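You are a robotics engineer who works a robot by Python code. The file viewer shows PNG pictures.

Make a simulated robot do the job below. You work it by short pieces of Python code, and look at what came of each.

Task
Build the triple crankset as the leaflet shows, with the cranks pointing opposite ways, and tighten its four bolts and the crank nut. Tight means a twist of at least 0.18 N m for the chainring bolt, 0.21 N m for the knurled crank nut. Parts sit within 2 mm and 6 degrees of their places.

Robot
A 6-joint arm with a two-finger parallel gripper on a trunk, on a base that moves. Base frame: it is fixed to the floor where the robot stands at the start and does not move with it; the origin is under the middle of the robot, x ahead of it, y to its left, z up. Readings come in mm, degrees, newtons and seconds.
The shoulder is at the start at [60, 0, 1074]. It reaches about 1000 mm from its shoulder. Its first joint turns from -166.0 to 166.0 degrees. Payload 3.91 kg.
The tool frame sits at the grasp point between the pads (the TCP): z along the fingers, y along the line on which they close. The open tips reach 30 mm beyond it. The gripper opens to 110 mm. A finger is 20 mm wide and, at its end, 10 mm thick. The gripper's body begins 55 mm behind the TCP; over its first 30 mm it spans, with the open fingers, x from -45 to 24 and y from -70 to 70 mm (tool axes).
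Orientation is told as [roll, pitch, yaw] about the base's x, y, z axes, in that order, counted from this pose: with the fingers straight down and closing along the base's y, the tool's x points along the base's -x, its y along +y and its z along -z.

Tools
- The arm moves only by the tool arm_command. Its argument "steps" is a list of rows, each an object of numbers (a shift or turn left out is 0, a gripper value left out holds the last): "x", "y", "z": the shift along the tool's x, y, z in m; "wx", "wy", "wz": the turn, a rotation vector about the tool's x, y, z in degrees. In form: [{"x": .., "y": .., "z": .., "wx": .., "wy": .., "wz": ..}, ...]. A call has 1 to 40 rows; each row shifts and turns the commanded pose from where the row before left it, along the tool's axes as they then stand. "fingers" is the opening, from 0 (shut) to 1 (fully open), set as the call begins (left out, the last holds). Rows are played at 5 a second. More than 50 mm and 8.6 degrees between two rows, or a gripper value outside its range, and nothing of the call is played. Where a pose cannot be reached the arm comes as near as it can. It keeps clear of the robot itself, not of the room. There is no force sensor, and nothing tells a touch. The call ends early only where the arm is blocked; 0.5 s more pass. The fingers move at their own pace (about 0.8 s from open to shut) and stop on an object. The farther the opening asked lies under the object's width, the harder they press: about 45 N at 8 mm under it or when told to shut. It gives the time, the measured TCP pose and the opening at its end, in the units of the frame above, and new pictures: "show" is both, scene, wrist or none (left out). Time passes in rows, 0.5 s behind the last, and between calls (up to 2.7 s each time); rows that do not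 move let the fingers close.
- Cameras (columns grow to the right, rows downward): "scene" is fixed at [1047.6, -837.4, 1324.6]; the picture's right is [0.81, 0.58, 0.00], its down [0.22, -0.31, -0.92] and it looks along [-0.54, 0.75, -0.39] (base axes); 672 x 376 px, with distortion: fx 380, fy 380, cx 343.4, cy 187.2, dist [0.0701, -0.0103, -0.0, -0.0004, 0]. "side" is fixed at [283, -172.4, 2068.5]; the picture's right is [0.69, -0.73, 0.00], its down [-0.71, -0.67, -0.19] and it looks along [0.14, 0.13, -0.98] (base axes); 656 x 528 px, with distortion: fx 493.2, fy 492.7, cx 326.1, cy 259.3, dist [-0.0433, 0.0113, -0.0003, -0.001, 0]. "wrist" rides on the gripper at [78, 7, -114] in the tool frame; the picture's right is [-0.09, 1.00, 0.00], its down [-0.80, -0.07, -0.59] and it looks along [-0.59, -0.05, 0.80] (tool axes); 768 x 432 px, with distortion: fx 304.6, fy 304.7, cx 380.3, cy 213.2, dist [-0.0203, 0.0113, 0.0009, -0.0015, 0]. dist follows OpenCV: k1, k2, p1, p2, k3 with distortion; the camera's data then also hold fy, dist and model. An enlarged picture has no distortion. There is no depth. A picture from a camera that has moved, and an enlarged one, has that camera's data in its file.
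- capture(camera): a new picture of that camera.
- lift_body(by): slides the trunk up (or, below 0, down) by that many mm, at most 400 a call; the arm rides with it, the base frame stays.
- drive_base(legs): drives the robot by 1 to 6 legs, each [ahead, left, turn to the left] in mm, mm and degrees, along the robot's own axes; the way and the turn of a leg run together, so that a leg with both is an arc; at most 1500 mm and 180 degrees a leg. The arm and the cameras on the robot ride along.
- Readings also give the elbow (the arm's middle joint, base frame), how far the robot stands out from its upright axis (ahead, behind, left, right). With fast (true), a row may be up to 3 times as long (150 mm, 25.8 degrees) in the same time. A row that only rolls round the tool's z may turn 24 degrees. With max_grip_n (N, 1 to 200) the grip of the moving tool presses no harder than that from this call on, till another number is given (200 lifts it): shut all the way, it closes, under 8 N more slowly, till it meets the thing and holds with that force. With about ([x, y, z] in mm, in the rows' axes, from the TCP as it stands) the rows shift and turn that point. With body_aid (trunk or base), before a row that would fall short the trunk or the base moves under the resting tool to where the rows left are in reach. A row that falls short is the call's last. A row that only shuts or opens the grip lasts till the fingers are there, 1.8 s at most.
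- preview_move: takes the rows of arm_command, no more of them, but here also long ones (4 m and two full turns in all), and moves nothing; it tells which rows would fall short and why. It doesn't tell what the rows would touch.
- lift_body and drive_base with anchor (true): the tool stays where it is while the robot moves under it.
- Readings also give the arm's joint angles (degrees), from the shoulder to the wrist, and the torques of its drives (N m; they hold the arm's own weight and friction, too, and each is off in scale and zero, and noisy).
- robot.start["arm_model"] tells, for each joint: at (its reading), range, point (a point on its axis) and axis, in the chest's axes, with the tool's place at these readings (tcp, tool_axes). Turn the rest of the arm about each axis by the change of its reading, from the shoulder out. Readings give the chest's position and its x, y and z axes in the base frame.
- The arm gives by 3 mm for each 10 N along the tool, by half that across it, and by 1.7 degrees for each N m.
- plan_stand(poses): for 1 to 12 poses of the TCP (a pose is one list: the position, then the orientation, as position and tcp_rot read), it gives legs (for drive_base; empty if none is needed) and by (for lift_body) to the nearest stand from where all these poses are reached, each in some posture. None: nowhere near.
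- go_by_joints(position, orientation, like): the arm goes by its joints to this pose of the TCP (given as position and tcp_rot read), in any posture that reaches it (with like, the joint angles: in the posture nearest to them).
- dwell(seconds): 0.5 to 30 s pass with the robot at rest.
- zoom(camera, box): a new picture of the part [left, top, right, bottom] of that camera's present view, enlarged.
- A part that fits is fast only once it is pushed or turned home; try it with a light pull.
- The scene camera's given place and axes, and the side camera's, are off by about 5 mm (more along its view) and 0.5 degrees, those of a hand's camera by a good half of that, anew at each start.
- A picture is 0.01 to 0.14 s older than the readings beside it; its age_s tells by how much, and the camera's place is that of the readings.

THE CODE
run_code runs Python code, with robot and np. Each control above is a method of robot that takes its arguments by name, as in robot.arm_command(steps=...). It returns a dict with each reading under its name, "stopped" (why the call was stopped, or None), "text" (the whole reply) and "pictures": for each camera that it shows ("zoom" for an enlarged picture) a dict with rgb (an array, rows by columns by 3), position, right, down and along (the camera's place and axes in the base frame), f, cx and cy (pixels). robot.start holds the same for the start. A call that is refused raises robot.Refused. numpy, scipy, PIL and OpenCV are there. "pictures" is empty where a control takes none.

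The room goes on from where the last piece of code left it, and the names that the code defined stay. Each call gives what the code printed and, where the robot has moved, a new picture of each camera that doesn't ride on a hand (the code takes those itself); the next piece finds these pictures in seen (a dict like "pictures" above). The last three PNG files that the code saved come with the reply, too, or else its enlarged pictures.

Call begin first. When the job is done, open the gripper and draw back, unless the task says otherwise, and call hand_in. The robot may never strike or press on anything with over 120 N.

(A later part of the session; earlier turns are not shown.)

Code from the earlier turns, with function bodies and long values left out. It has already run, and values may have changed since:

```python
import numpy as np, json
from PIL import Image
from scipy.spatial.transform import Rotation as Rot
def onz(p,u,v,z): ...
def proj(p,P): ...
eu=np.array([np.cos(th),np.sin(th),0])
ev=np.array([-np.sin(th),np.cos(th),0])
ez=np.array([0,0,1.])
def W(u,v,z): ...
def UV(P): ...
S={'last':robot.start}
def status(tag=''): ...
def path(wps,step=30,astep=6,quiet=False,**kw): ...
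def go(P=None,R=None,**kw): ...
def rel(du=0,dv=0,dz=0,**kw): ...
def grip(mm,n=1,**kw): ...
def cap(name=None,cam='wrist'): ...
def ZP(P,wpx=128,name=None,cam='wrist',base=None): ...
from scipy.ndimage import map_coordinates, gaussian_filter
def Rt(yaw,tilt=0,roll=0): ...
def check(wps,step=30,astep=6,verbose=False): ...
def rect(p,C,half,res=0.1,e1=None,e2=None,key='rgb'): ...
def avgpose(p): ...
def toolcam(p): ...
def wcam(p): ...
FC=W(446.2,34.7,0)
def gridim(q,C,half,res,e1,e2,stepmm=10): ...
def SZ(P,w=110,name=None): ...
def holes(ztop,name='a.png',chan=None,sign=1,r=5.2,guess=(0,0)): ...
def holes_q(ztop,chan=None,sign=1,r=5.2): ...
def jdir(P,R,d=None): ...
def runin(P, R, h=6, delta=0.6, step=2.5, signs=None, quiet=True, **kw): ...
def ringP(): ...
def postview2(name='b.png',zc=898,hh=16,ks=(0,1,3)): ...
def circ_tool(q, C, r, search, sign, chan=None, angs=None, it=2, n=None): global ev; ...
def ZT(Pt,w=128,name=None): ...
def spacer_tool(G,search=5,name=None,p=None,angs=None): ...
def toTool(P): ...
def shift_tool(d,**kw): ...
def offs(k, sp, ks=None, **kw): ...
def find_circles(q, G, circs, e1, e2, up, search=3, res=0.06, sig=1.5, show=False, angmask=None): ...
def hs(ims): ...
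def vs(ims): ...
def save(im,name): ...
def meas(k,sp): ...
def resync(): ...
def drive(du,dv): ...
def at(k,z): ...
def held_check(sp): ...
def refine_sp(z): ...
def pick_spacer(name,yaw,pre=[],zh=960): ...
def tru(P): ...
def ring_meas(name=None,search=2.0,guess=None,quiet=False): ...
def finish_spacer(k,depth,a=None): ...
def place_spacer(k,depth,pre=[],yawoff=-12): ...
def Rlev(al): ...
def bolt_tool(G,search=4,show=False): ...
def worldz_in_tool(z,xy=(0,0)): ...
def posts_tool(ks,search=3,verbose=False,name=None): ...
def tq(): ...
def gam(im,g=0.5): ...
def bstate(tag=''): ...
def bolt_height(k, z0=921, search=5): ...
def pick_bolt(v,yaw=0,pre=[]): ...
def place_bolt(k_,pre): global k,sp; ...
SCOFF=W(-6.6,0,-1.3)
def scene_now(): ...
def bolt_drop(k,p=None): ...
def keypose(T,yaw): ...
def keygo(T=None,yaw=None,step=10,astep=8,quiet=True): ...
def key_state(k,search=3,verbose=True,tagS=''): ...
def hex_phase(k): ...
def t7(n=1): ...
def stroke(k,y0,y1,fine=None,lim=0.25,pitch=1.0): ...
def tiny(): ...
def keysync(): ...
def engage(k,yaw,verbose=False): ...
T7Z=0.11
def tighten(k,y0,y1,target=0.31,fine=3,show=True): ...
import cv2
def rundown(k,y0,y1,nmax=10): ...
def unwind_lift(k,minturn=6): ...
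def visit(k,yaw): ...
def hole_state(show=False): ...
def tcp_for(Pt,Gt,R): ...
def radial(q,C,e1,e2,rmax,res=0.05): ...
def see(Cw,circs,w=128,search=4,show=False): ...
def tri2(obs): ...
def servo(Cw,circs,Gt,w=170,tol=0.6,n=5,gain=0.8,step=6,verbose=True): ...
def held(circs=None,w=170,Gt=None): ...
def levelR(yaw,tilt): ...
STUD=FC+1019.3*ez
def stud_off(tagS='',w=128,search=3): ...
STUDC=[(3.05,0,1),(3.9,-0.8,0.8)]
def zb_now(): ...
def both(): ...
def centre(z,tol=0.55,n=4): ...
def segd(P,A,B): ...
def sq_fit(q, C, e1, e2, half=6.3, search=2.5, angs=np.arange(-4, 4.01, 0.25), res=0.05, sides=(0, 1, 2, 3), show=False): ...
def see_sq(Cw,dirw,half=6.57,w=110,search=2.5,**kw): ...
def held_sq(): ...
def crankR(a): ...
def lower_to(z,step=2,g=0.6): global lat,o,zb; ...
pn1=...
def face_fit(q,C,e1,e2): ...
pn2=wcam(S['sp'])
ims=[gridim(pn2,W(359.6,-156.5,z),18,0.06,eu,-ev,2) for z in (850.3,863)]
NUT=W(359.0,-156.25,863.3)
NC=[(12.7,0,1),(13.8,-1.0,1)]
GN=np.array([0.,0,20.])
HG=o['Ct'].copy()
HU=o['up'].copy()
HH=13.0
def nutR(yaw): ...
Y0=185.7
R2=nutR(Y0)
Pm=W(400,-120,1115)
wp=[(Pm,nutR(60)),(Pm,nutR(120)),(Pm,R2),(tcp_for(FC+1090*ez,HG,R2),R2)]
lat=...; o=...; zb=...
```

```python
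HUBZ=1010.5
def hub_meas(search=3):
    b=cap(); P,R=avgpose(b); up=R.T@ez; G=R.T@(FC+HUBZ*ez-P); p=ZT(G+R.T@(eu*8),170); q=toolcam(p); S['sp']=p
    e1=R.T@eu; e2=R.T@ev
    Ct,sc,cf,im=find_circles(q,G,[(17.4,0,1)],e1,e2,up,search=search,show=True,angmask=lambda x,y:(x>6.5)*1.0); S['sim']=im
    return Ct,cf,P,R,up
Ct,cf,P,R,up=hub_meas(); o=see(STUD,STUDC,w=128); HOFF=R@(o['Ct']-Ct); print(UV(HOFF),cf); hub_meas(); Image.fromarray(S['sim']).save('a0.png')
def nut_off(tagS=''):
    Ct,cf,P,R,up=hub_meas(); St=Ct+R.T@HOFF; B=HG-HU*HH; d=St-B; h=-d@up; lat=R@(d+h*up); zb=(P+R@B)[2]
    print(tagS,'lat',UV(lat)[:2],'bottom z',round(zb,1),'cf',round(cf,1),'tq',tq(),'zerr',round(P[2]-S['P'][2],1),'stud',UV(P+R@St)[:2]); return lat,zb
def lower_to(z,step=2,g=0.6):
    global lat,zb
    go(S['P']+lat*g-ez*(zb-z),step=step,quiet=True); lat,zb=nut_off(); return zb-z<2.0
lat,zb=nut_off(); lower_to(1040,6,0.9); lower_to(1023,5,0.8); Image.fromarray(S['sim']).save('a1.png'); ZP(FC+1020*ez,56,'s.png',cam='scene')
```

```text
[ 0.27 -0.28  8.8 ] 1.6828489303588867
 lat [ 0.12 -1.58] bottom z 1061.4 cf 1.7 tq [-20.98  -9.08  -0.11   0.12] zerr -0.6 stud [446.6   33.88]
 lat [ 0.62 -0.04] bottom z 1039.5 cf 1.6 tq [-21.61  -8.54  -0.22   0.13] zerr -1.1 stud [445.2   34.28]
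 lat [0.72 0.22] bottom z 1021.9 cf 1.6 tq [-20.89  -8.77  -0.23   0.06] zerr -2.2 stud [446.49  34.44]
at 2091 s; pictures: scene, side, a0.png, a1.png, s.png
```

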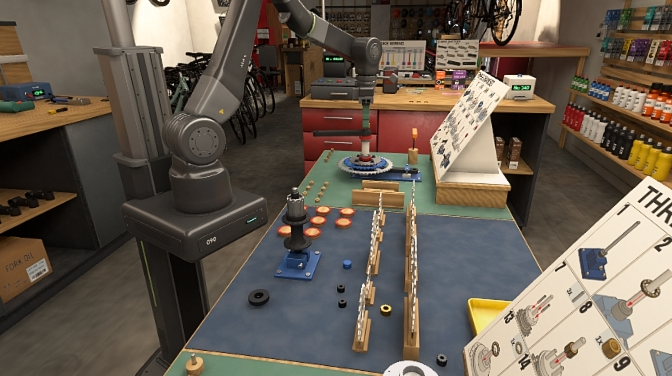

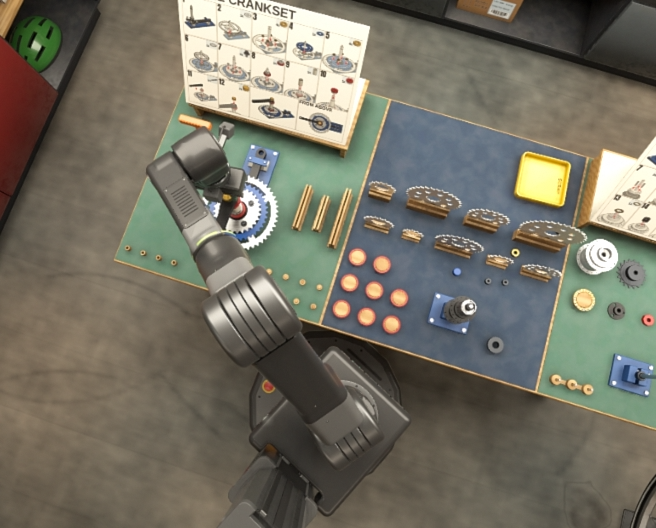

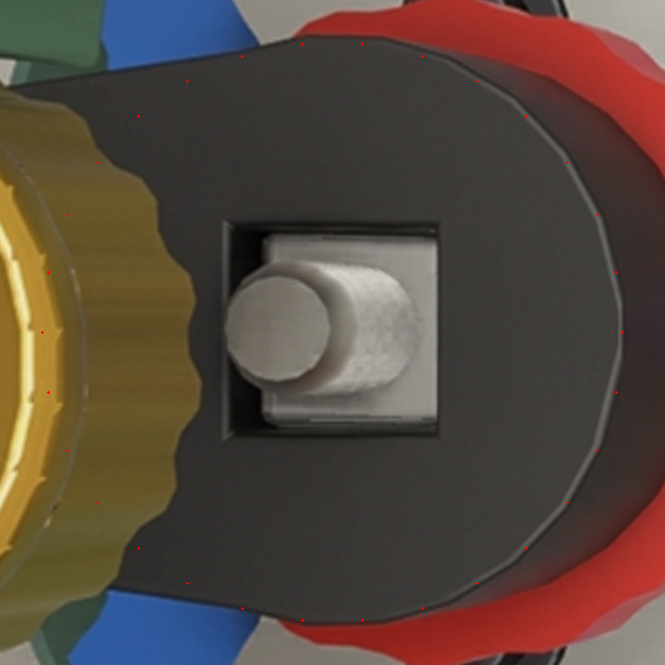

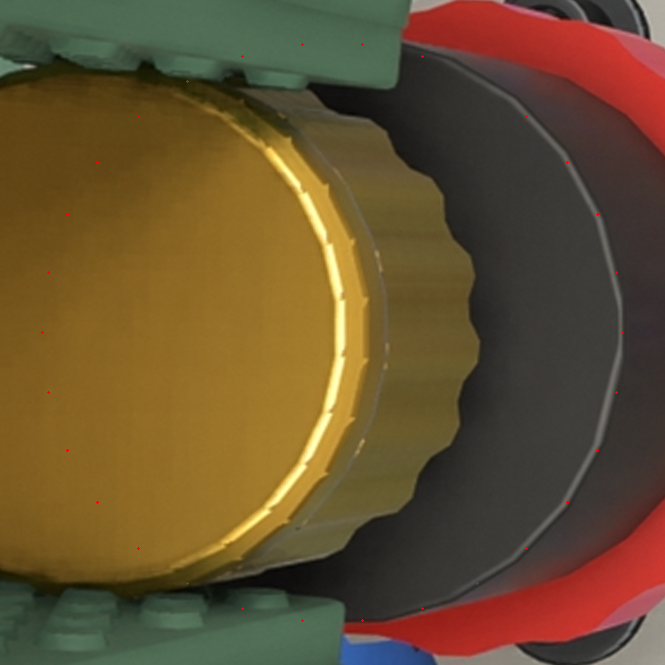

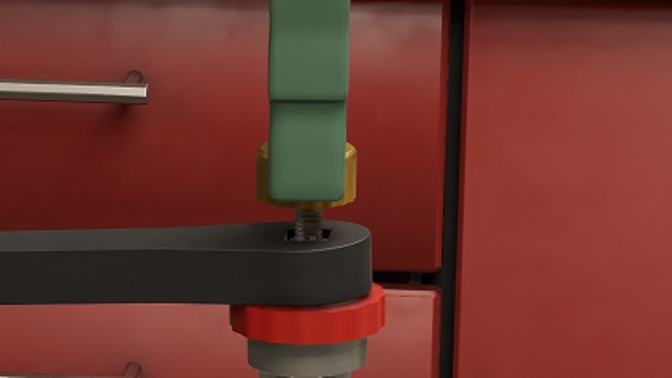

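```python
centre(1021.3,tol=0.35,n=5)
e0=zb_now()[1]
for i in range(8):
    go(S['P']+lat*0.4-ez*1.5,step=1.5,quiet=True); S['last']=robot.dwell(seconds=0.5); lat,zb=nut_off(); e=zb_now()[1]
    if e-e0>2.3: break
print(e-e0,held(NC,128)[0]-HG); ZP(FC+1020*ez,56,'s.png',cam='scene')
```

```text
lat [-0.09 -0.94] bottom z 1021.1 cf 1.6 tq [-21.76  -8.43  -0.19   0.12] zerr -2.4 stud [446.71  34.2 ]
 lat [0.46 0.51] bottom z 1021.2 cf 1.7 tq [-21.4   -8.56  -0.12   0.1 ] zerr -2.5 stud [447.97  34.43]
 lat [0.39 0.28] bottom z 1021.2 cf 1.8 tq [-21.    -8.66  -0.14   0.11] zerr -2.6 stud [448.03  34.3 ]
 lat [-0.16 -0.38] bottom z 1021.4 cf 1.6 tq [-21.81  -8.26  -0.21   0.13] zerr -2.5 stud [446.76  34.77]
 lat [-0.14 -0.43] bottom z 1021.4 cf 1.5 tq [-21.39  -8.57  -0.15   0.11] zerr -2.4 stud [446.76  34.79]
 lat [-0.18 -0.4 ] bottom z 1021.4 cf 1.6 tq [-21.56  -8.5   -0.16   0.11] zerr -0.9 stud [446.78  34.8 ]
 lat [-0.59 -0.14] bottom z 1020.2 cf 1.6 tq [-21.56  -8.47  -0.16   0.12] zerr -0.7 stud [447.26  34.36]
 lat [ 0.32 -0.06] bottom z 1018.2 cf 1.5 tq [-21.64  -8.37  -0.1    0.11] zerr -1.2 stud [447.18  35.84]
 lat [0.04 0.09] bottom z 1016.1 cf 1.7 tq [-21.72  -8.51  -0.17   0.11] zerr -1.7 stud [446.71  34.96]
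 lat [-0.31  0.03] bottom z 1015.4 cf 1.6 tq [-20.51  -6.8    0.43   0.17] zerr -0.9 stud [446.51  34.04]
 lat [-0.34  0.04] bottom z 1015.4 cf 1.6 tq [-19.2   -6.43   0.22   0.14] zerr 0.6 stud [446.46  34.05]
3.044136764052382 [ 0.26 -0.09 -0.  ]
at 2100 s; pictures: scene, side, s.png
```

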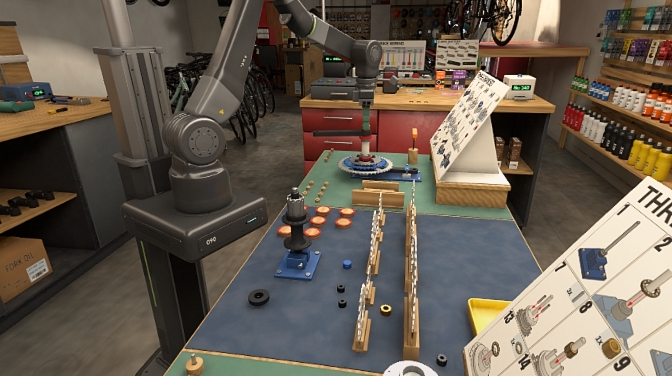

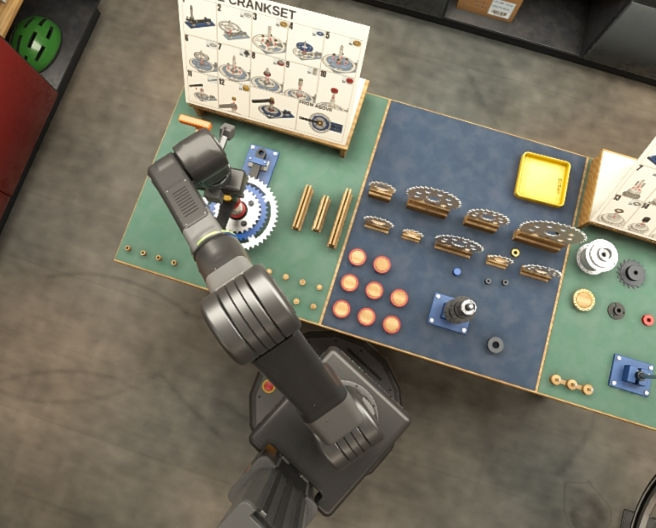

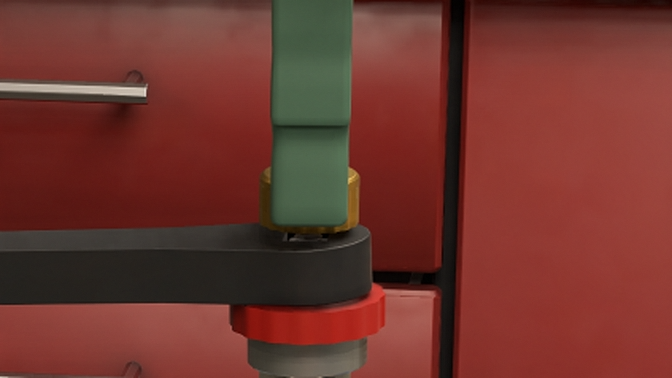

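```python
NS={'T':S['P']+S['R']@HG,'yaw':Y0}
def nutgo(T=None,yaw=None,astep=8,step=5):
    T0,y0=NS['T'],NS['yaw']; T=T0 if T is None else T; yaw=y0 if yaw is None else yaw
    n=int(max(1,np.ceil(abs(yaw-y0)/astep),np.ceil(np.linalg.norm(T-T0)/step)))
    wps=[]
    for i in range(1,n+1):
        R=nutR(y0+(yaw-y0)*i/n); wps.append((T0+(T-T0)*i/n-R@HG,R))
    path(wps,step=49,astep=8.5,quiet=True); NS['T'],NS['yaw']=T,yaw
def nut_log():
    P,R=avgpose(cap()); Tm=P+R@HG; print('yaw',round(NS['yaw']),'nut',UV(Tm-ez*HH),'err',UV(Tm-NS['T']),'tq',tq(),'gap',S['last']['finger_gap']); return Tm
nut_log(); SN0=ZP(FC+1020*ez,56,cam='scene')
for i in range(6):
    nutgo(NS['T']-ez*1.25*50/360,NS['yaw']-48); nut_log()
    if abs(t7()-T7Z)>0.2: print('load'); break
print(held(NC,128)[0]-HG); ZP(FC+1020*ez,56,'s.png',cam='scene')
```

```text
yaw 186 nut [ 446.7    34.01 1015.44] err [-0.55  1.31  0.61] tq [-19.2   -6.43   0.22   0.14] gap 26.7
yaw 138 nut [ 447.38   33.21 1014.99] err [0.12 0.51 0.33] tq [-19.07  -7.15  -0.15   0.08] gap 26.7
yaw 90 nut [ 446.34   32.99 1014.6 ] err [-0.92  0.28  0.11] tq [-18.75  -9.52  -1.44   0.1 ] gap 26.7
yaw 42 nut [ 445.6    34.69 1015.08] err [-1.65  1.99  0.77] tq [-19.05  -7.82  -0.91   0.12] gap 26.7
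yaw -6 nut [ 445.2    35.19 1015.34] err [-2.05  2.48  1.2 ] tq [-20.18  -8.7   -0.82   0.09] gap 26.7
yaw -54 nut [ 445.63   35.71 1013.54] err [-1.63  3.01 -0.43] tq [-20.88  -7.78  -0.47   0.16] gap 26.7
yaw -102 nut [ 446.82   35.56 1014.55] err [-0.43  2.85  0.75] tq [-19.98  -7.24   0.3    0.12] gap 26.7
[ 0.19  0.13 -0.  ]
at 2110 s; pictures: scene, side, s.png
```

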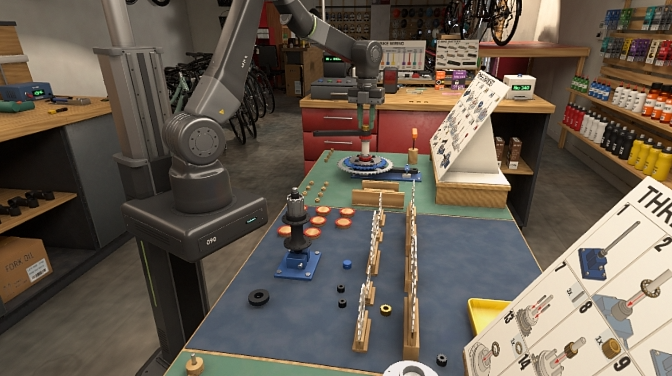

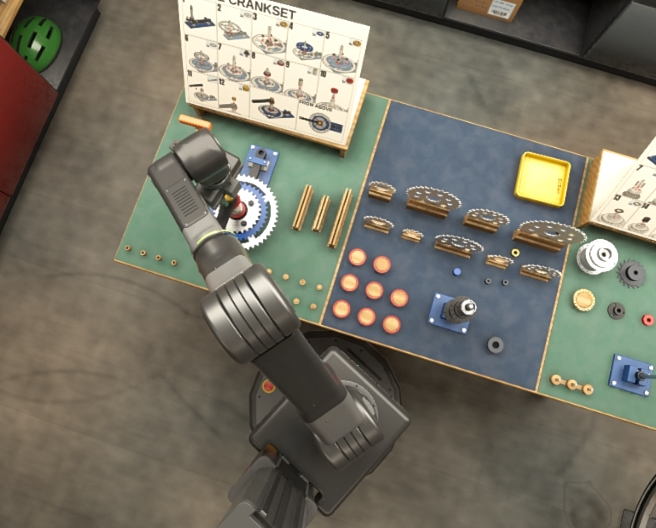

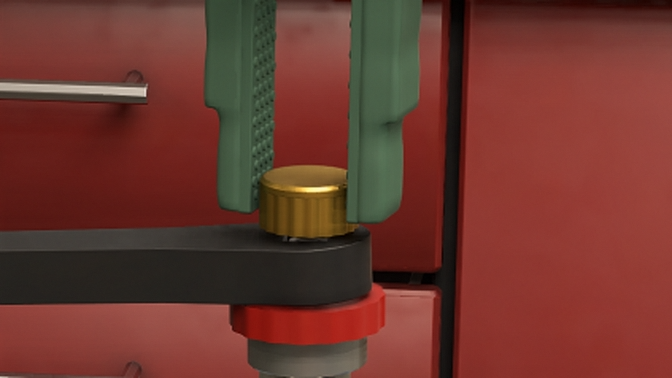

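```python
a=ZP(FC+1020*ez,56,cam='scene')['rgb']
nutgo(NS['T']+ez*4.0,step=2); S['last']=robot.dwell(seconds=0.5); nut_log(); b=ZP(FC+1020*ez,56,cam='scene')['rgb']
nutgo(NS['T']-ez*3.0,step=2); S['last']=robot.dwell(seconds=0.5); nut_log()
Image.fromarray(np.hstack([a[100:330,200:450],b[100:330,200:450]])).resize((1500,690),Image.BICUBIC).save('cmp.png')
```

```text
yaw -102 nut [ 446.85   35.53 1014.58] err [-0.41  2.83 -3.21] tq [-24.32  -8.19   0.82   0.08] gap 26.7
yaw -102 nut [ 446.82   35.45 1014.59] err [-0.44  2.75 -0.21] tq [-20.43  -6.07   0.55   0.08] gap 26.7
at 2112 s; pictures: scene, side, cmp.png
```

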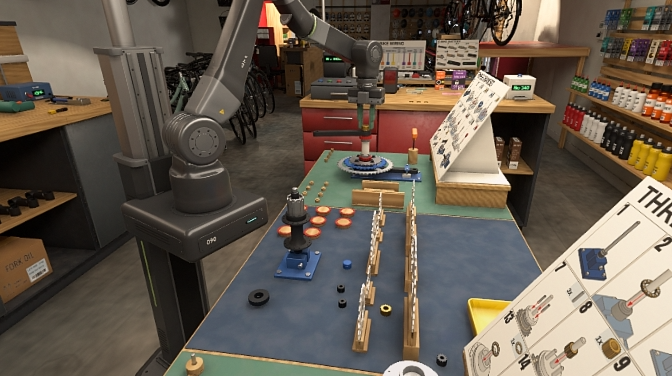

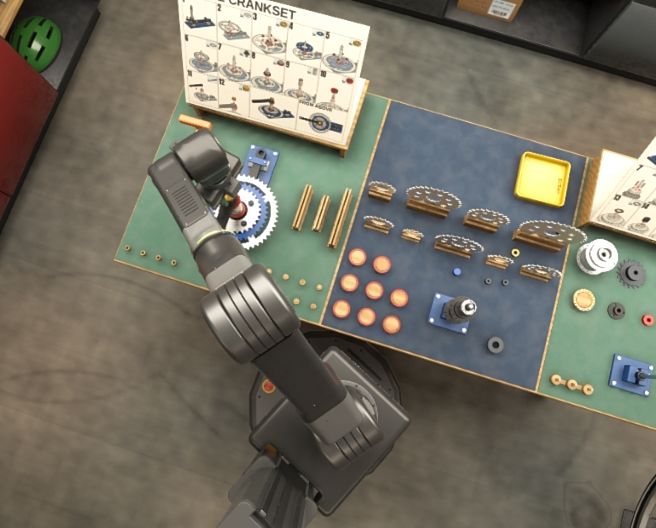

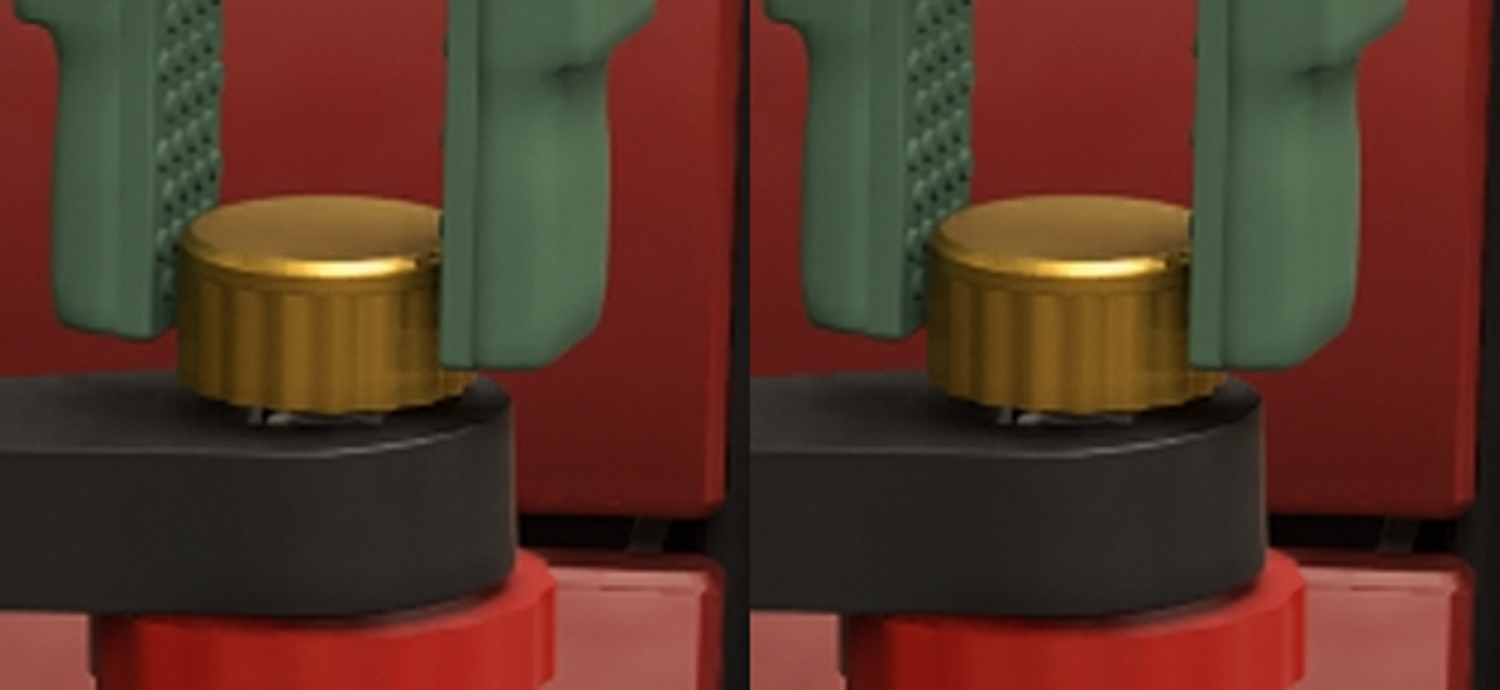

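```python
NB=1014.5; AX=W(446.3,34.5,0); PITCH=1.25; GV=np.array([1.0,0.1,19.6]); HU=np.array([0,0,-1.])
def regrip(y1,verbose=False):
    global HG
    grip(42); resync(); NS['T']=S['P']+S['R']@HG
    HG=np.array([0,0,19.6]); NS['T']=S['P']+S['R']@HG
    nutgo(AX+ez*(NB+13+1.0),y1); resync()
    o=servo(AX+ez*(NB+13),NC,GV,tol=0.6,w=128,n=5,verbose=verbose)
    grip(0,2); o=see(AX+ez*(NB+13),NC,w=128); HG=np.array([o['Ct'][0]-1.0,0,o['Ct'][2]]); print('nut in tool',o['Ct'],'cf',round(o['cf'],1))
    NS['T']=S['P']+S['R']@HG; NS['yaw']=y1
def nut_sink():
    p=ZP(FC+1020*ez,56,cam='scene'); S['np']=p; C=FC+1020*ez+SCOFF
    g=rect(p,C,(3,20),0.05,eu,-ez).astype(np.float32).mean(1); return g
def screw(y1,sub=50,lim=0.13):
    global NB
    while NS['yaw']>y1+0.01:
        d=min(sub,NS['yaw']-y1); nutgo(NS['T']-ez*PITCH*d/360,NS['yaw']-d); NB-=PITCH*d/360; nut_log()
        if t7()-T7Z>lim and t7(4)-T7Z>lim: print('load'); return True
    return False
ims=[]
for s_ in range(2):
    regrip(197.7); r=screw(-102.3); ims.append(ZP(FC+1020*ez,56,cam='scene')['rgb'][100:330,200:450])
    if r: break
print(NB); Image.fromarray(np.hstack(ims)).resize((750*len(ims),690),Image.BICUBIC).save('cmp.png')
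```

```text
gap 41.5
gap 26.8
nut in tool [ 0.9   0.22 20.51] cf 1.4
yaw 148 nut [ 445.86   34.9  1013.68] err [ 0.13  0.24 -1.02] tq [-23.52 -10.2   -0.18   0.12] gap 26.8
yaw 98 nut [ 446.43   34.9  1012.84] err [ 0.7   0.23 -1.68] tq [-23.57  -8.9    0.23   0.15] gap 26.8
yaw 48 nut [ 446.89   34.02 1012.73] err [ 1.16 -0.65 -1.62] tq [-24.03  -8.76   0.16   0.09] gap 26.8
yaw -2 nut [ 446.8    33.69 1012.18] err [ 1.07 -0.97 -2.  ] tq [-24.15  -8.1    0.47   0.08] gap 26.8
yaw -52 nut [ 446.77   34.49 1012.88] err [ 1.04 -0.17 -1.12] tq [-25.6   -9.03   0.57   0.12] gap 26.8
yaw -102 nut [ 446.86   33.61 1012.87] err [ 1.13 -1.06 -0.96] tq [-28.7  -12.11   0.3    0.11] gap 26.8
gap 41.5
gap 26.5
nut in tool [ 0.84  0.11 19.63] cf 1.6
yaw 148 nut [ 445.47   34.67 1013.2 ] err [-1.63  0.01  0.16] tq [-20.88  -6.91   0.03   0.07] gap 26.5
yaw 98 nut [ 445.64   33.81 1013.17] err [-1.46 -0.86  0.3 ] tq [-20.09  -7.95  -0.35   0.13] gap 26.5
yaw 48 nut [ 445.48   33.34 1013.33] err [-1.62 -1.33  0.64] tq [-21.41  -9.03  -0.19   0.16] gap 26.5
yaw -2 nut [ 445.18   34.49 1012.38] err [-1.92 -0.18 -0.14] tq [-22.21  -8.07   0.08   0.16] gap 26.5
yaw -52 nut [ 446.5    34.78 1012.09] err [-0.6   0.12 -0.26] tq [-22.41  -8.12  -0.02   0.17] gap 26.5
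yaw -102 nut [ 445.95   34.99 1011.61] err [-1.15  0.33 -0.57] tq [-22.32  -9.38  -0.44   0.13] gap 26.5
1012.416666666667
at 2157 s; pictures: scene, side, cmp.png
```

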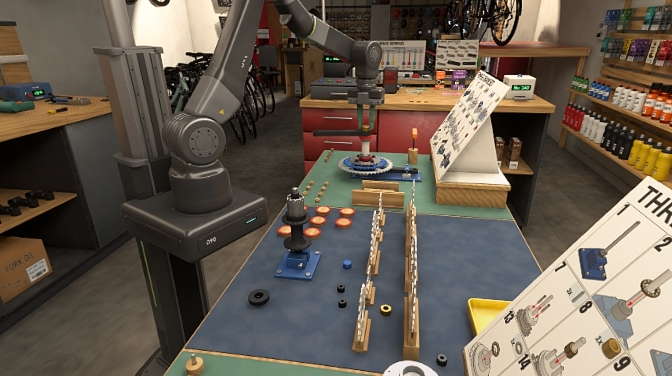

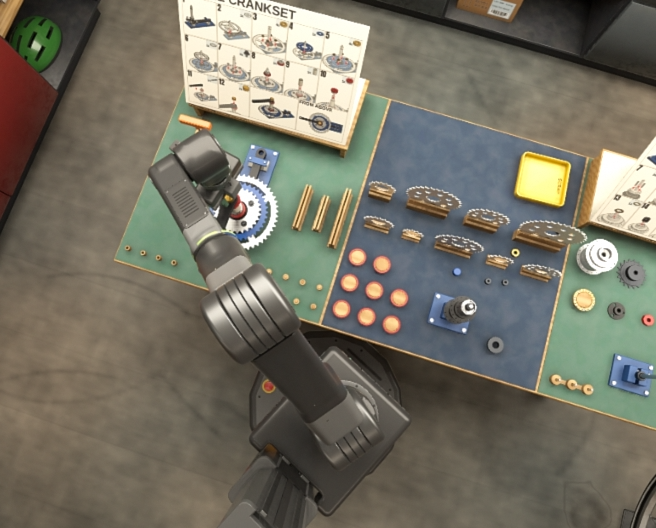

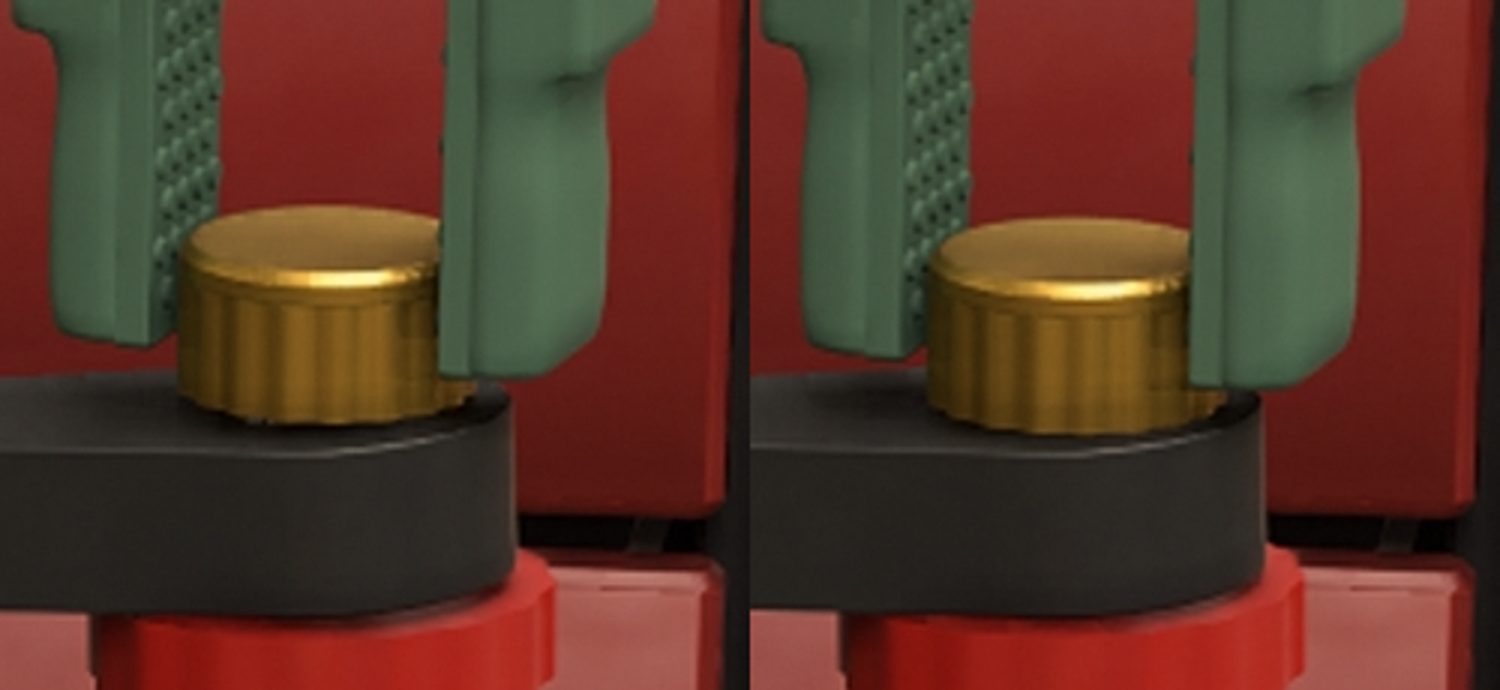

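```python
NB=1012.2
def crank_level(name=None):
    p=ZP(FC+1000*ez-eu*85,100,cam='scene'); im=gridim(p,FC+1005*ez-eu*85-ev*12+SCOFF,(112,24),0.2,eu,-ez,5); return im
ims=[]
for s_ in range(2):
    regrip(197.7); r=screw(-102.3,sub=50); ims.append(crank_level())
    if r: break
print(NB); Image.fromarray(np.vstack(ims)).save('lev.png'); ZP(FC+1020*ez,56,'s.png',cam='scene')
```

```text
gap 41.6
gap 26.5
nut in tool [ 0.28  0.08 19.41] cf 1.5
yaw 148 nut [ 445.71   34.53 1012.61] err [-2.03 -0.37  0.48] tq [-21.92  -7.93   0.23   0.16] gap 26.5
yaw 98 nut [ 445.97   35.68 1011.68] err [-1.77  0.78 -0.27] tq [-21.87  -7.86   0.19   0.16] gap 26.5
yaw 48 nut [ 446.33   34.74 1012.04] err [-1.41 -0.16  0.26] tq [-23.67  -7.88   0.66   0.15] gap 26.5
yaw -2 nut [ 446.43   34.77 1010.99] err [-1.31 -0.13 -0.61] tq [-23.67  -7.63   0.72   0.15] gap 26.5
yaw -52 nut [ 446.08   33.46 1011.3 ] err [-1.65 -1.44 -0.13] tq [-21.65  -7.81   0.32   0.16] gap 26.5
yaw -102 nut [ 446.23   33.94 1011.39] err [-1.51 -0.96  0.13] tq [-23.83  -8.71   0.17   0.04] gap 26.5
gap 41.7
gap 26.6
nut in tool [ 0.95  0.11 19.32] cf 1.5
yaw 148 nut [ 445.76   34.31 1010.73] err [-1.52  0.39  0.56] tq [-19.85  -7.88  -0.19   0.15] gap 26.6
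yaw 98 nut [ 445.6    33.49 1010.93] err [-1.68 -0.43  0.93] tq [-19.93  -8.63  -0.57   0.15] gap 26.6
yaw 48 nut [ 446.37   34.5  1011.31] err [-0.92  0.58  1.49] tq [-22.18  -7.85   0.14   0.18] gap 26.6
yaw -2 nut [ 447.26   34.6  1010.78] err [-0.02  0.68  1.13] tq [-20.1   -7.94   0.01   0.21] gap 26.6
yaw -52 nut [ 446.59   34.76 1010.62] err [-0.69  0.84  1.14] tq [-21.98  -8.49  -0.67   0.35] gap 26.6
load
1010.2902777777781
at 2201 s; pictures: scene, side, lev.png, s.png
```

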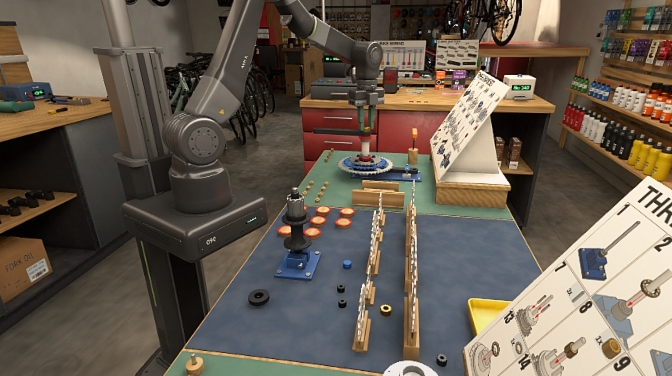

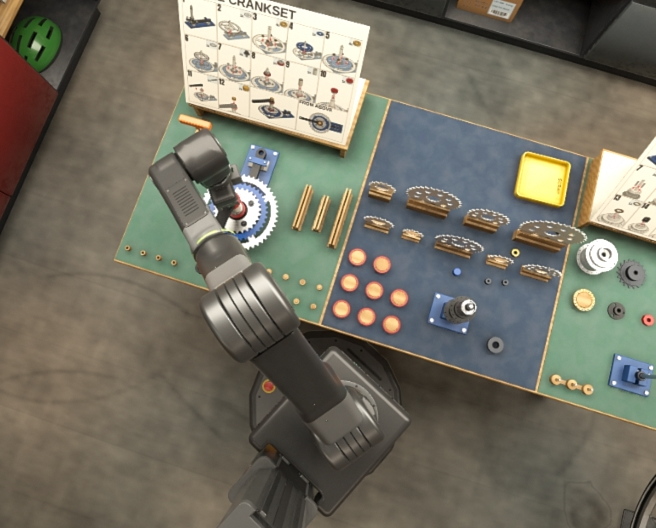

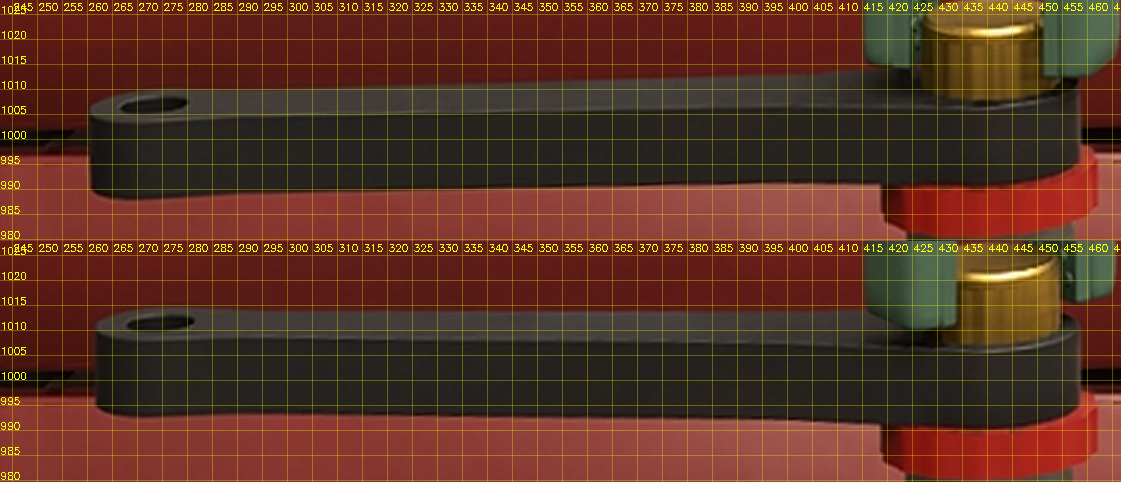

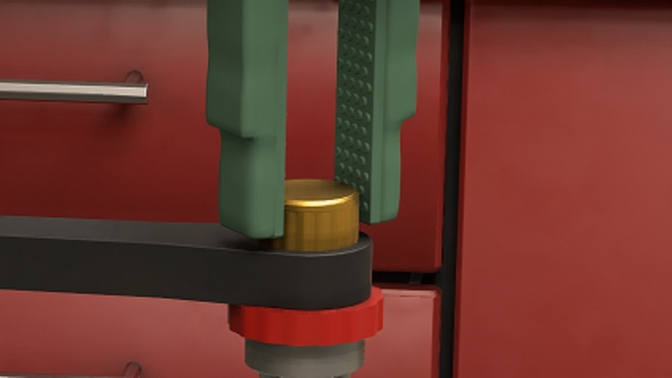

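```python
print(t7(5)-T7Z); a=held(NC,128); A0=S['hq']['rgb'].copy()
log=[]
while NS['yaw']>-108:
    nutgo(NS['T']-ez*PITCH*4/360,NS['yaw']-4); v=t7(3)-T7Z
    if v>0.33: v=t7(8)-T7Z
    log.append((round(NS['yaw']),round(v,2)))
    if v>0.35: break
print(log); nut_log(); held(NC,128); Image.fromarray(np.vstack([A0,S['hq']['rgb']])).save('cmp.png'); ZP(FC+1020*ez,56,'s.png',cam='scene')
```

```text
0.08
[(-56, 0.17), (-60, 0.18), (-64, 0.2), (-68, 0.2), (-72, 0.25), (-76, 0.21), (-80, 0.25), (-84, 0.21), (-88, 0.18), (-92, 0.26), (-96, 0.25), (-100, 0.25), (-104, 0.27), (-108, 0.2)]
yaw -108 nut [ 446.57   33.81 1010.63] err [-0.71 -0.11  1.35] tq [-21.94  -8.21   0.49   0.25] gap 26.5
at 2224 s; pictures: scene, side, cmp.png, s.png
```

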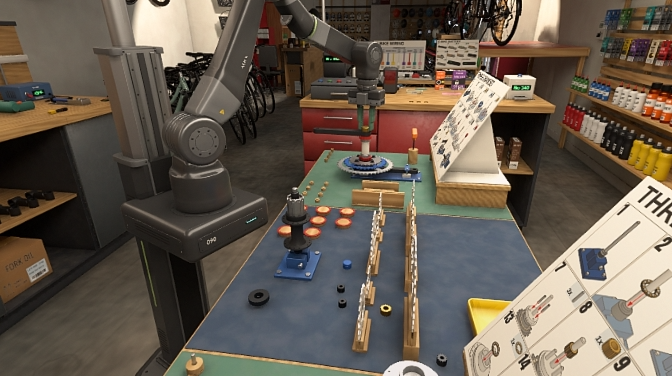

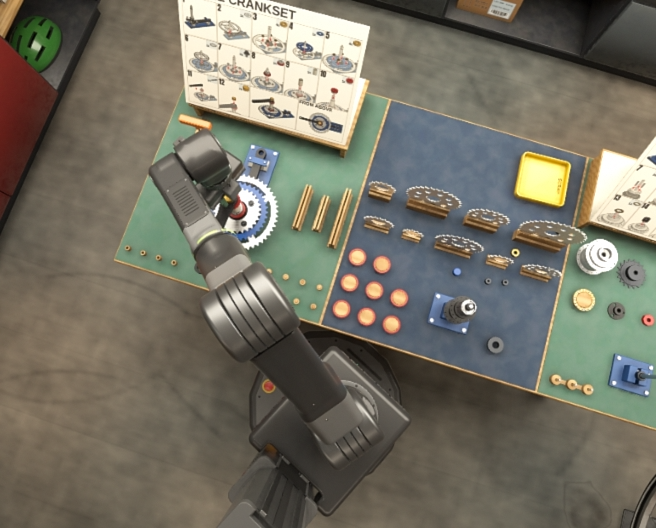

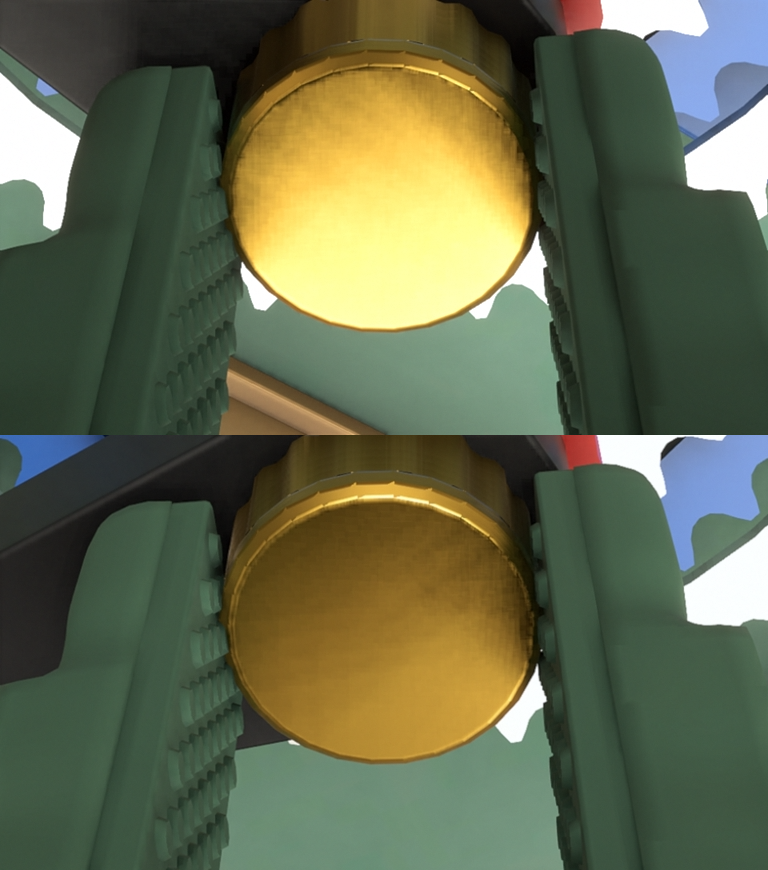

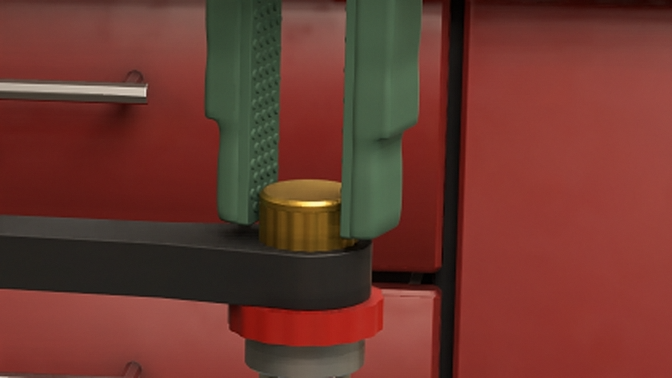

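```python
NB=1010.2
def lobe_phase(show=False):
    Ft=np.array([HG[0]+1.0,0.1,HG[2]+13.0]); p=ZT(Ft+np.array([8,0,-4]),128); q=toolcam(p)
    th=np.radians(np.arange(-42,42.1,0.5)); rr=np.arange(11.5,16.5,0.05)
    Pp=Ft+rr[None,:,None]*np.stack([np.cos(th),np.sin(th),0*th],1)[:,None,:]
    uv=proj(q,Pp.reshape(-1,3)).reshape(len(th),len(rr),2).astype(np.float32); im=cv2.remap(p['rgb'],uv[...,0],uv[...,1],cv2.INTER_CUBIC).astype(np.float32)
    y=(im[...,0]+im[...,1]-2*im[...,2])/(im.sum(2)+40); g=-gaussian_filter(y,(1,2),order=(0,1)); g=np.clip(g,0,None)**3; r=(g*rr).sum(1)/g.sum(1)
    best=None
    A_=np.c_[np.ones_like(th),th,th**2,np.cos(18*th),np.sin(18*th)]; s=np.linalg.lstsq(A_,r,rcond=None)[0]
    S['lim']=im.astype(np.uint8); S['lr']=r
    return round(float(np.degrees(np.arctan2(s[4],s[3]))/18),1),round(float(np.hypot(s[3],s[4])),2),round(float(np.std(r-A_@s)),2)
print('before',lobe_phase())
regrip(90.0); print('start',lobe_phase(),round(t7(4)-T7Z,2))
for i in range(6):
    nutgo(NS['T']-ez*PITCH*4/360,NS['yaw']-4); v=[t7()-T7Z]
    for j in range(2): S['last']=robot.dwell(seconds=0.5); v.append(t7()-T7Z)
    print(NS['yaw'],np.array(v),lobe_phase(),S['last']['finger_gap'])
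    if v[0]>0.5: break
Image.fromarray(S['lim']).resize((400,676)).save('a0.png')
```

```text
before (-6.3, 0.3, 0.1)
gap 41.9
gap 26.6
nut in tool [ 1.88  0.13 17.95] cf 1.7
start (-8.5, 0.31, 0.05) -0.0
86.0 [0.36 0.32 0.1 ] (-9.4, 0.31, 0.04) 26.6
82.0 [0.35 0.17 0.2 ] (-9.6, 0.32, 0.03) 26.6
78.0 [0.38 0.09 0.22] (9.8, 0.32, 0.03) 26.6
74.0 [0.4  0.22 0.13] (9.1, 0.32, 0.02) 26.6
70.0 [0.38 0.28 0.27] (7.0, 0.31, 0.05) 26.6
66.0 [0.43 0.34 0.38] (6.4, 0.31, 0.07) 26.6
at 2245 s; pictures: scene, side, a0.png
```

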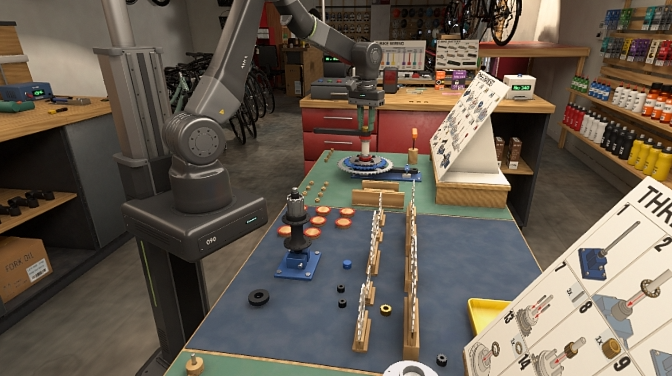

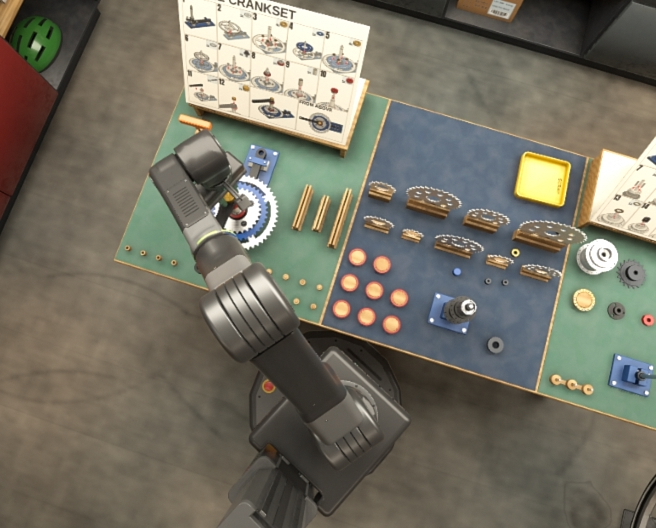

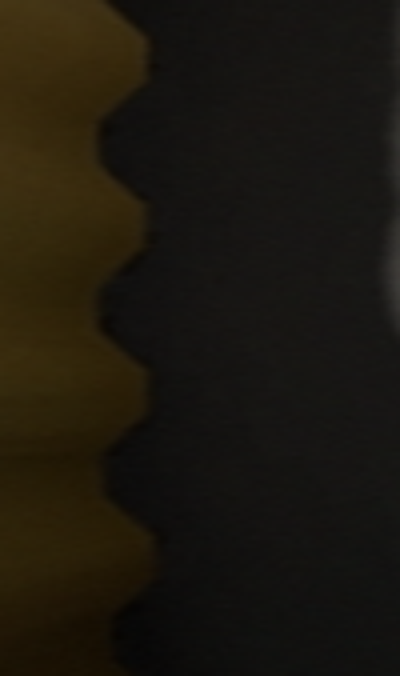

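```python
S['last']=robot.dwell(seconds=2); grip(34); grip(70); rel(0,0,60,step=15); resync()
Rv=Rt(90,-25); wp=[(tcp_for(FC+1130*ez-eu*20,[0,0,0],Rv)+W(0,-10,0),Rv)]
if check(wp): path(wp)
grip(110); S['last']=robot.dwell(seconds=0.5)
bw=wcam(cap('w.png')); Image.fromarray(crank_level()).save('lev.png'); ZP(FC+950*ez,150,'s.png',cam='scene')
```

```text
gap 33.7
gap 69.8
 uvz [ 446.74   33.84 1103.  ] err [ 0.13 -0.92  1.63] rerr [-0.09  0.04  0.1 ] gap 69.8 q [-76.9  36.1  68.9   0.   75.  -14.6] t 2250.0
ok  [ 426.2   24.7 1130. ] q [-83.  42.  61. -13.  99. -32.] maxstep 7 wrist [ 426.  111. 1316.] elb [ 188. -145. 1428.]
 uvz [ 425.01   25.47 1130.2 ] err [-1.19  0.77  0.2 ] rerr [ 0.2  -0.09 -0.26] gap 69.8 q [-83.1  41.5  60.9 -13.   98.6 -31.7] t 2251.6
gap 109.9
at 2253 s; pictures: scene, side, w.png, lev.png, s.png
```

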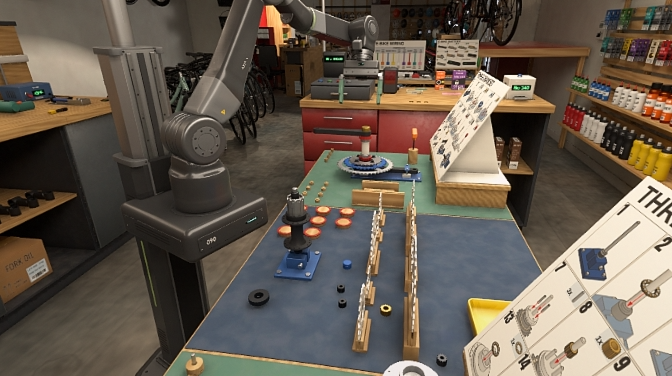

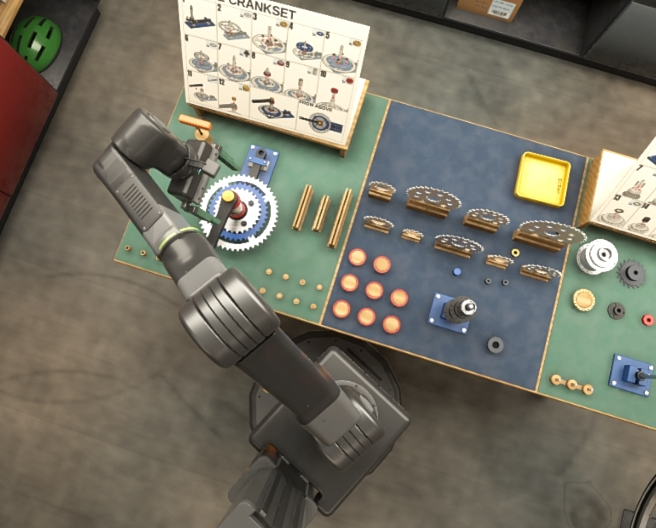

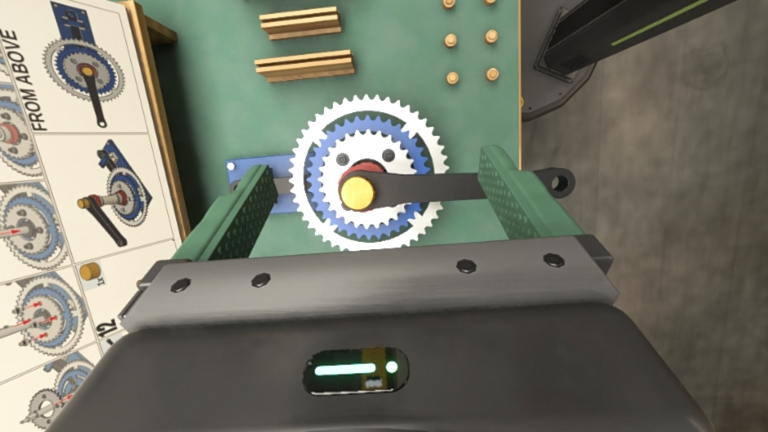

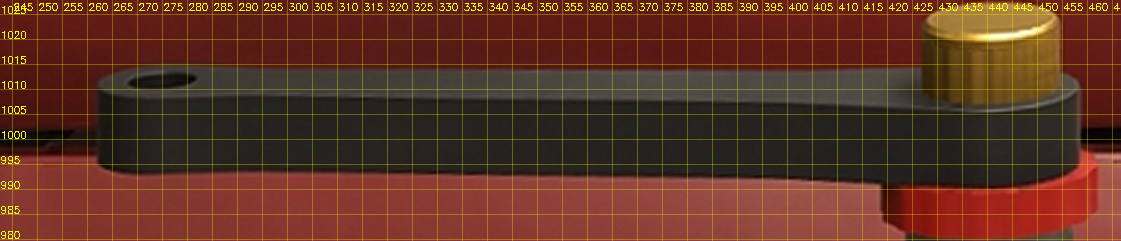

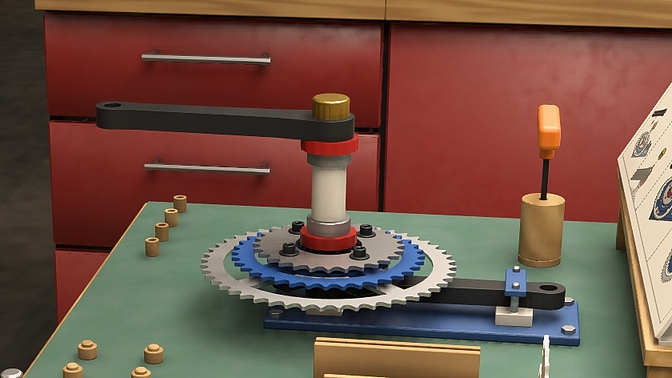

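```python
E=onz(bw,560,183,1009); print(UV(E))
o1=see(E,[(6.6,0,1),(12.5,0,1)],w=110,search=4); a=S['sim'].copy(); print('eye',UV(o1['C']),o1['cf'],radial(o1['q'],o1['Ct'],o1['e1'],o1['e2'],15))
o2=see(AX+1022.5*ez,NC,w=110,search=4); b=S['sim'].copy(); print('nut',UV(o2['C']),o2['cf'])
d=UV(o1['C']-o2['C']); print('left crank dir',np.degrees(np.arctan2(d[1],d[0])),np.hypot(d[0],d[1]))
ps=SZ(FC+900*ez+eu*60,140); Image.fromarray(a).save('a0.png'); Image.fromarray(b).save('a1.png')
```

```text
[ 276.07   41.23 1009.  ]
eye [ 275.74   41.7  1009.  ] 1.7953126430511475 [(np.float64(2.15), 0.25), (np.float64(3.15), 0.06), (np.float64(3.55), 0.05), (np.float64(6.6), 0.38), (np.float64(7.1), 0.41), (np.float64(11.6), 0.06), (np.float64(12.55), 0.4)]
nut [ 446.1    33.86 1022.5 ] 1.078321099281311
left crank dir 177.36439300058373 170.54562244648287
at 2253 s; pictures: a0.png, a1.png
```

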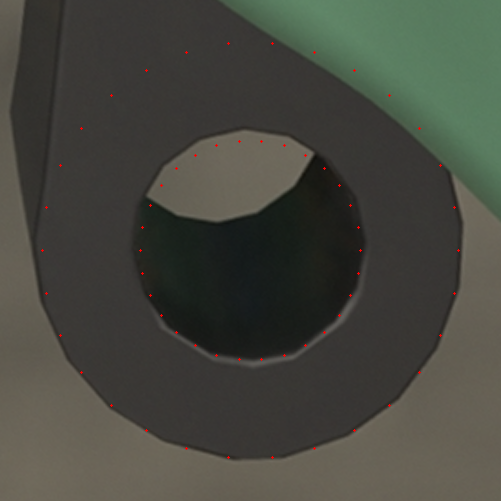

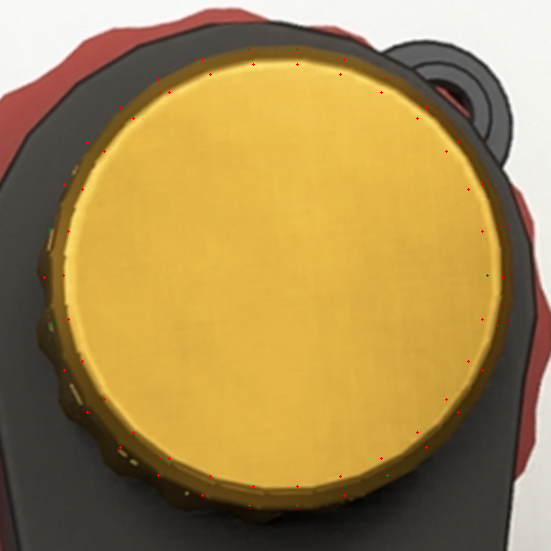

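```python
NUT0=wcam(S['sp']); EY0=o1['C'].copy(); sc_before=ZP(FC+1015*ez,56,cam='scene')['rgb']
grip(46); resync(); Pq=W(306,34.2,1027); Rq=Rt(0)
wp=[(W(360,34,1130),Rt(45,-10)),(Pq+90*ez,Rq),(Pq+35*ez,Rq)]
if check(wp+[(Pq,Rq)]):
    path(wp); S['last']=robot.dwell(seconds=0.5); resync(); go(Pq+30*ez,Rq); bw=wcam(cap('w.png'))
    Image.fromarray(gridim(bw,W(375,34,1009),(100,35),0.2,eu,-ev,5)).save('top.png'); ZP(Pq,100,'s.png',cam='scene')
```

```text
gap 46.2
ok  [ 360.   34. 1130.] q [-84.  32.  71.   2.  87.  13.] maxstep 9 wrist [ 385.   59. 1332.] elb [ 152. -196. 1464.]
ok  [ 306.    34.2 1117. ] q [-91.  25.  84.  -0.  71.  65.] maxstep 11 wrist [ 306.   34. 1322.] elb [ 111. -233. 1485.]
ok  [ 306.    34.2 1062. ] q [-91.  28.  89.  -0.  63.  65.] maxstep 8 wrist [ 306.   34. 1267.] elb [ 122. -209. 1476.]
ok  [ 306.    34.2 1027. ] q [-91.  31.  91.  -0.  58.  65.] maxstep 5 wrist [ 306.   34. 1232.] elb [ 131. -190. 1467.]
 uvz [ 303.4    34.04 1061.6 ] err [-2.6  -0.16 -0.4 ] rerr [-0.3 -0.3  0.1] gap 46.2 q [-90.9  28.3  89.1  -0.3  62.6  65.5] t 2258.1
 uvz [ 306.54   32.95 1058.1 ] err [ 0.54 -1.25  1.1 ] rerr [0.1 0.3 0.3] gap 46.2 q [-90.3  28.8  88.7   0.5  62.4  64.5] t 2259.2
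at 2259 s; pictures: scene, side, w.png, top.png, s.png
```

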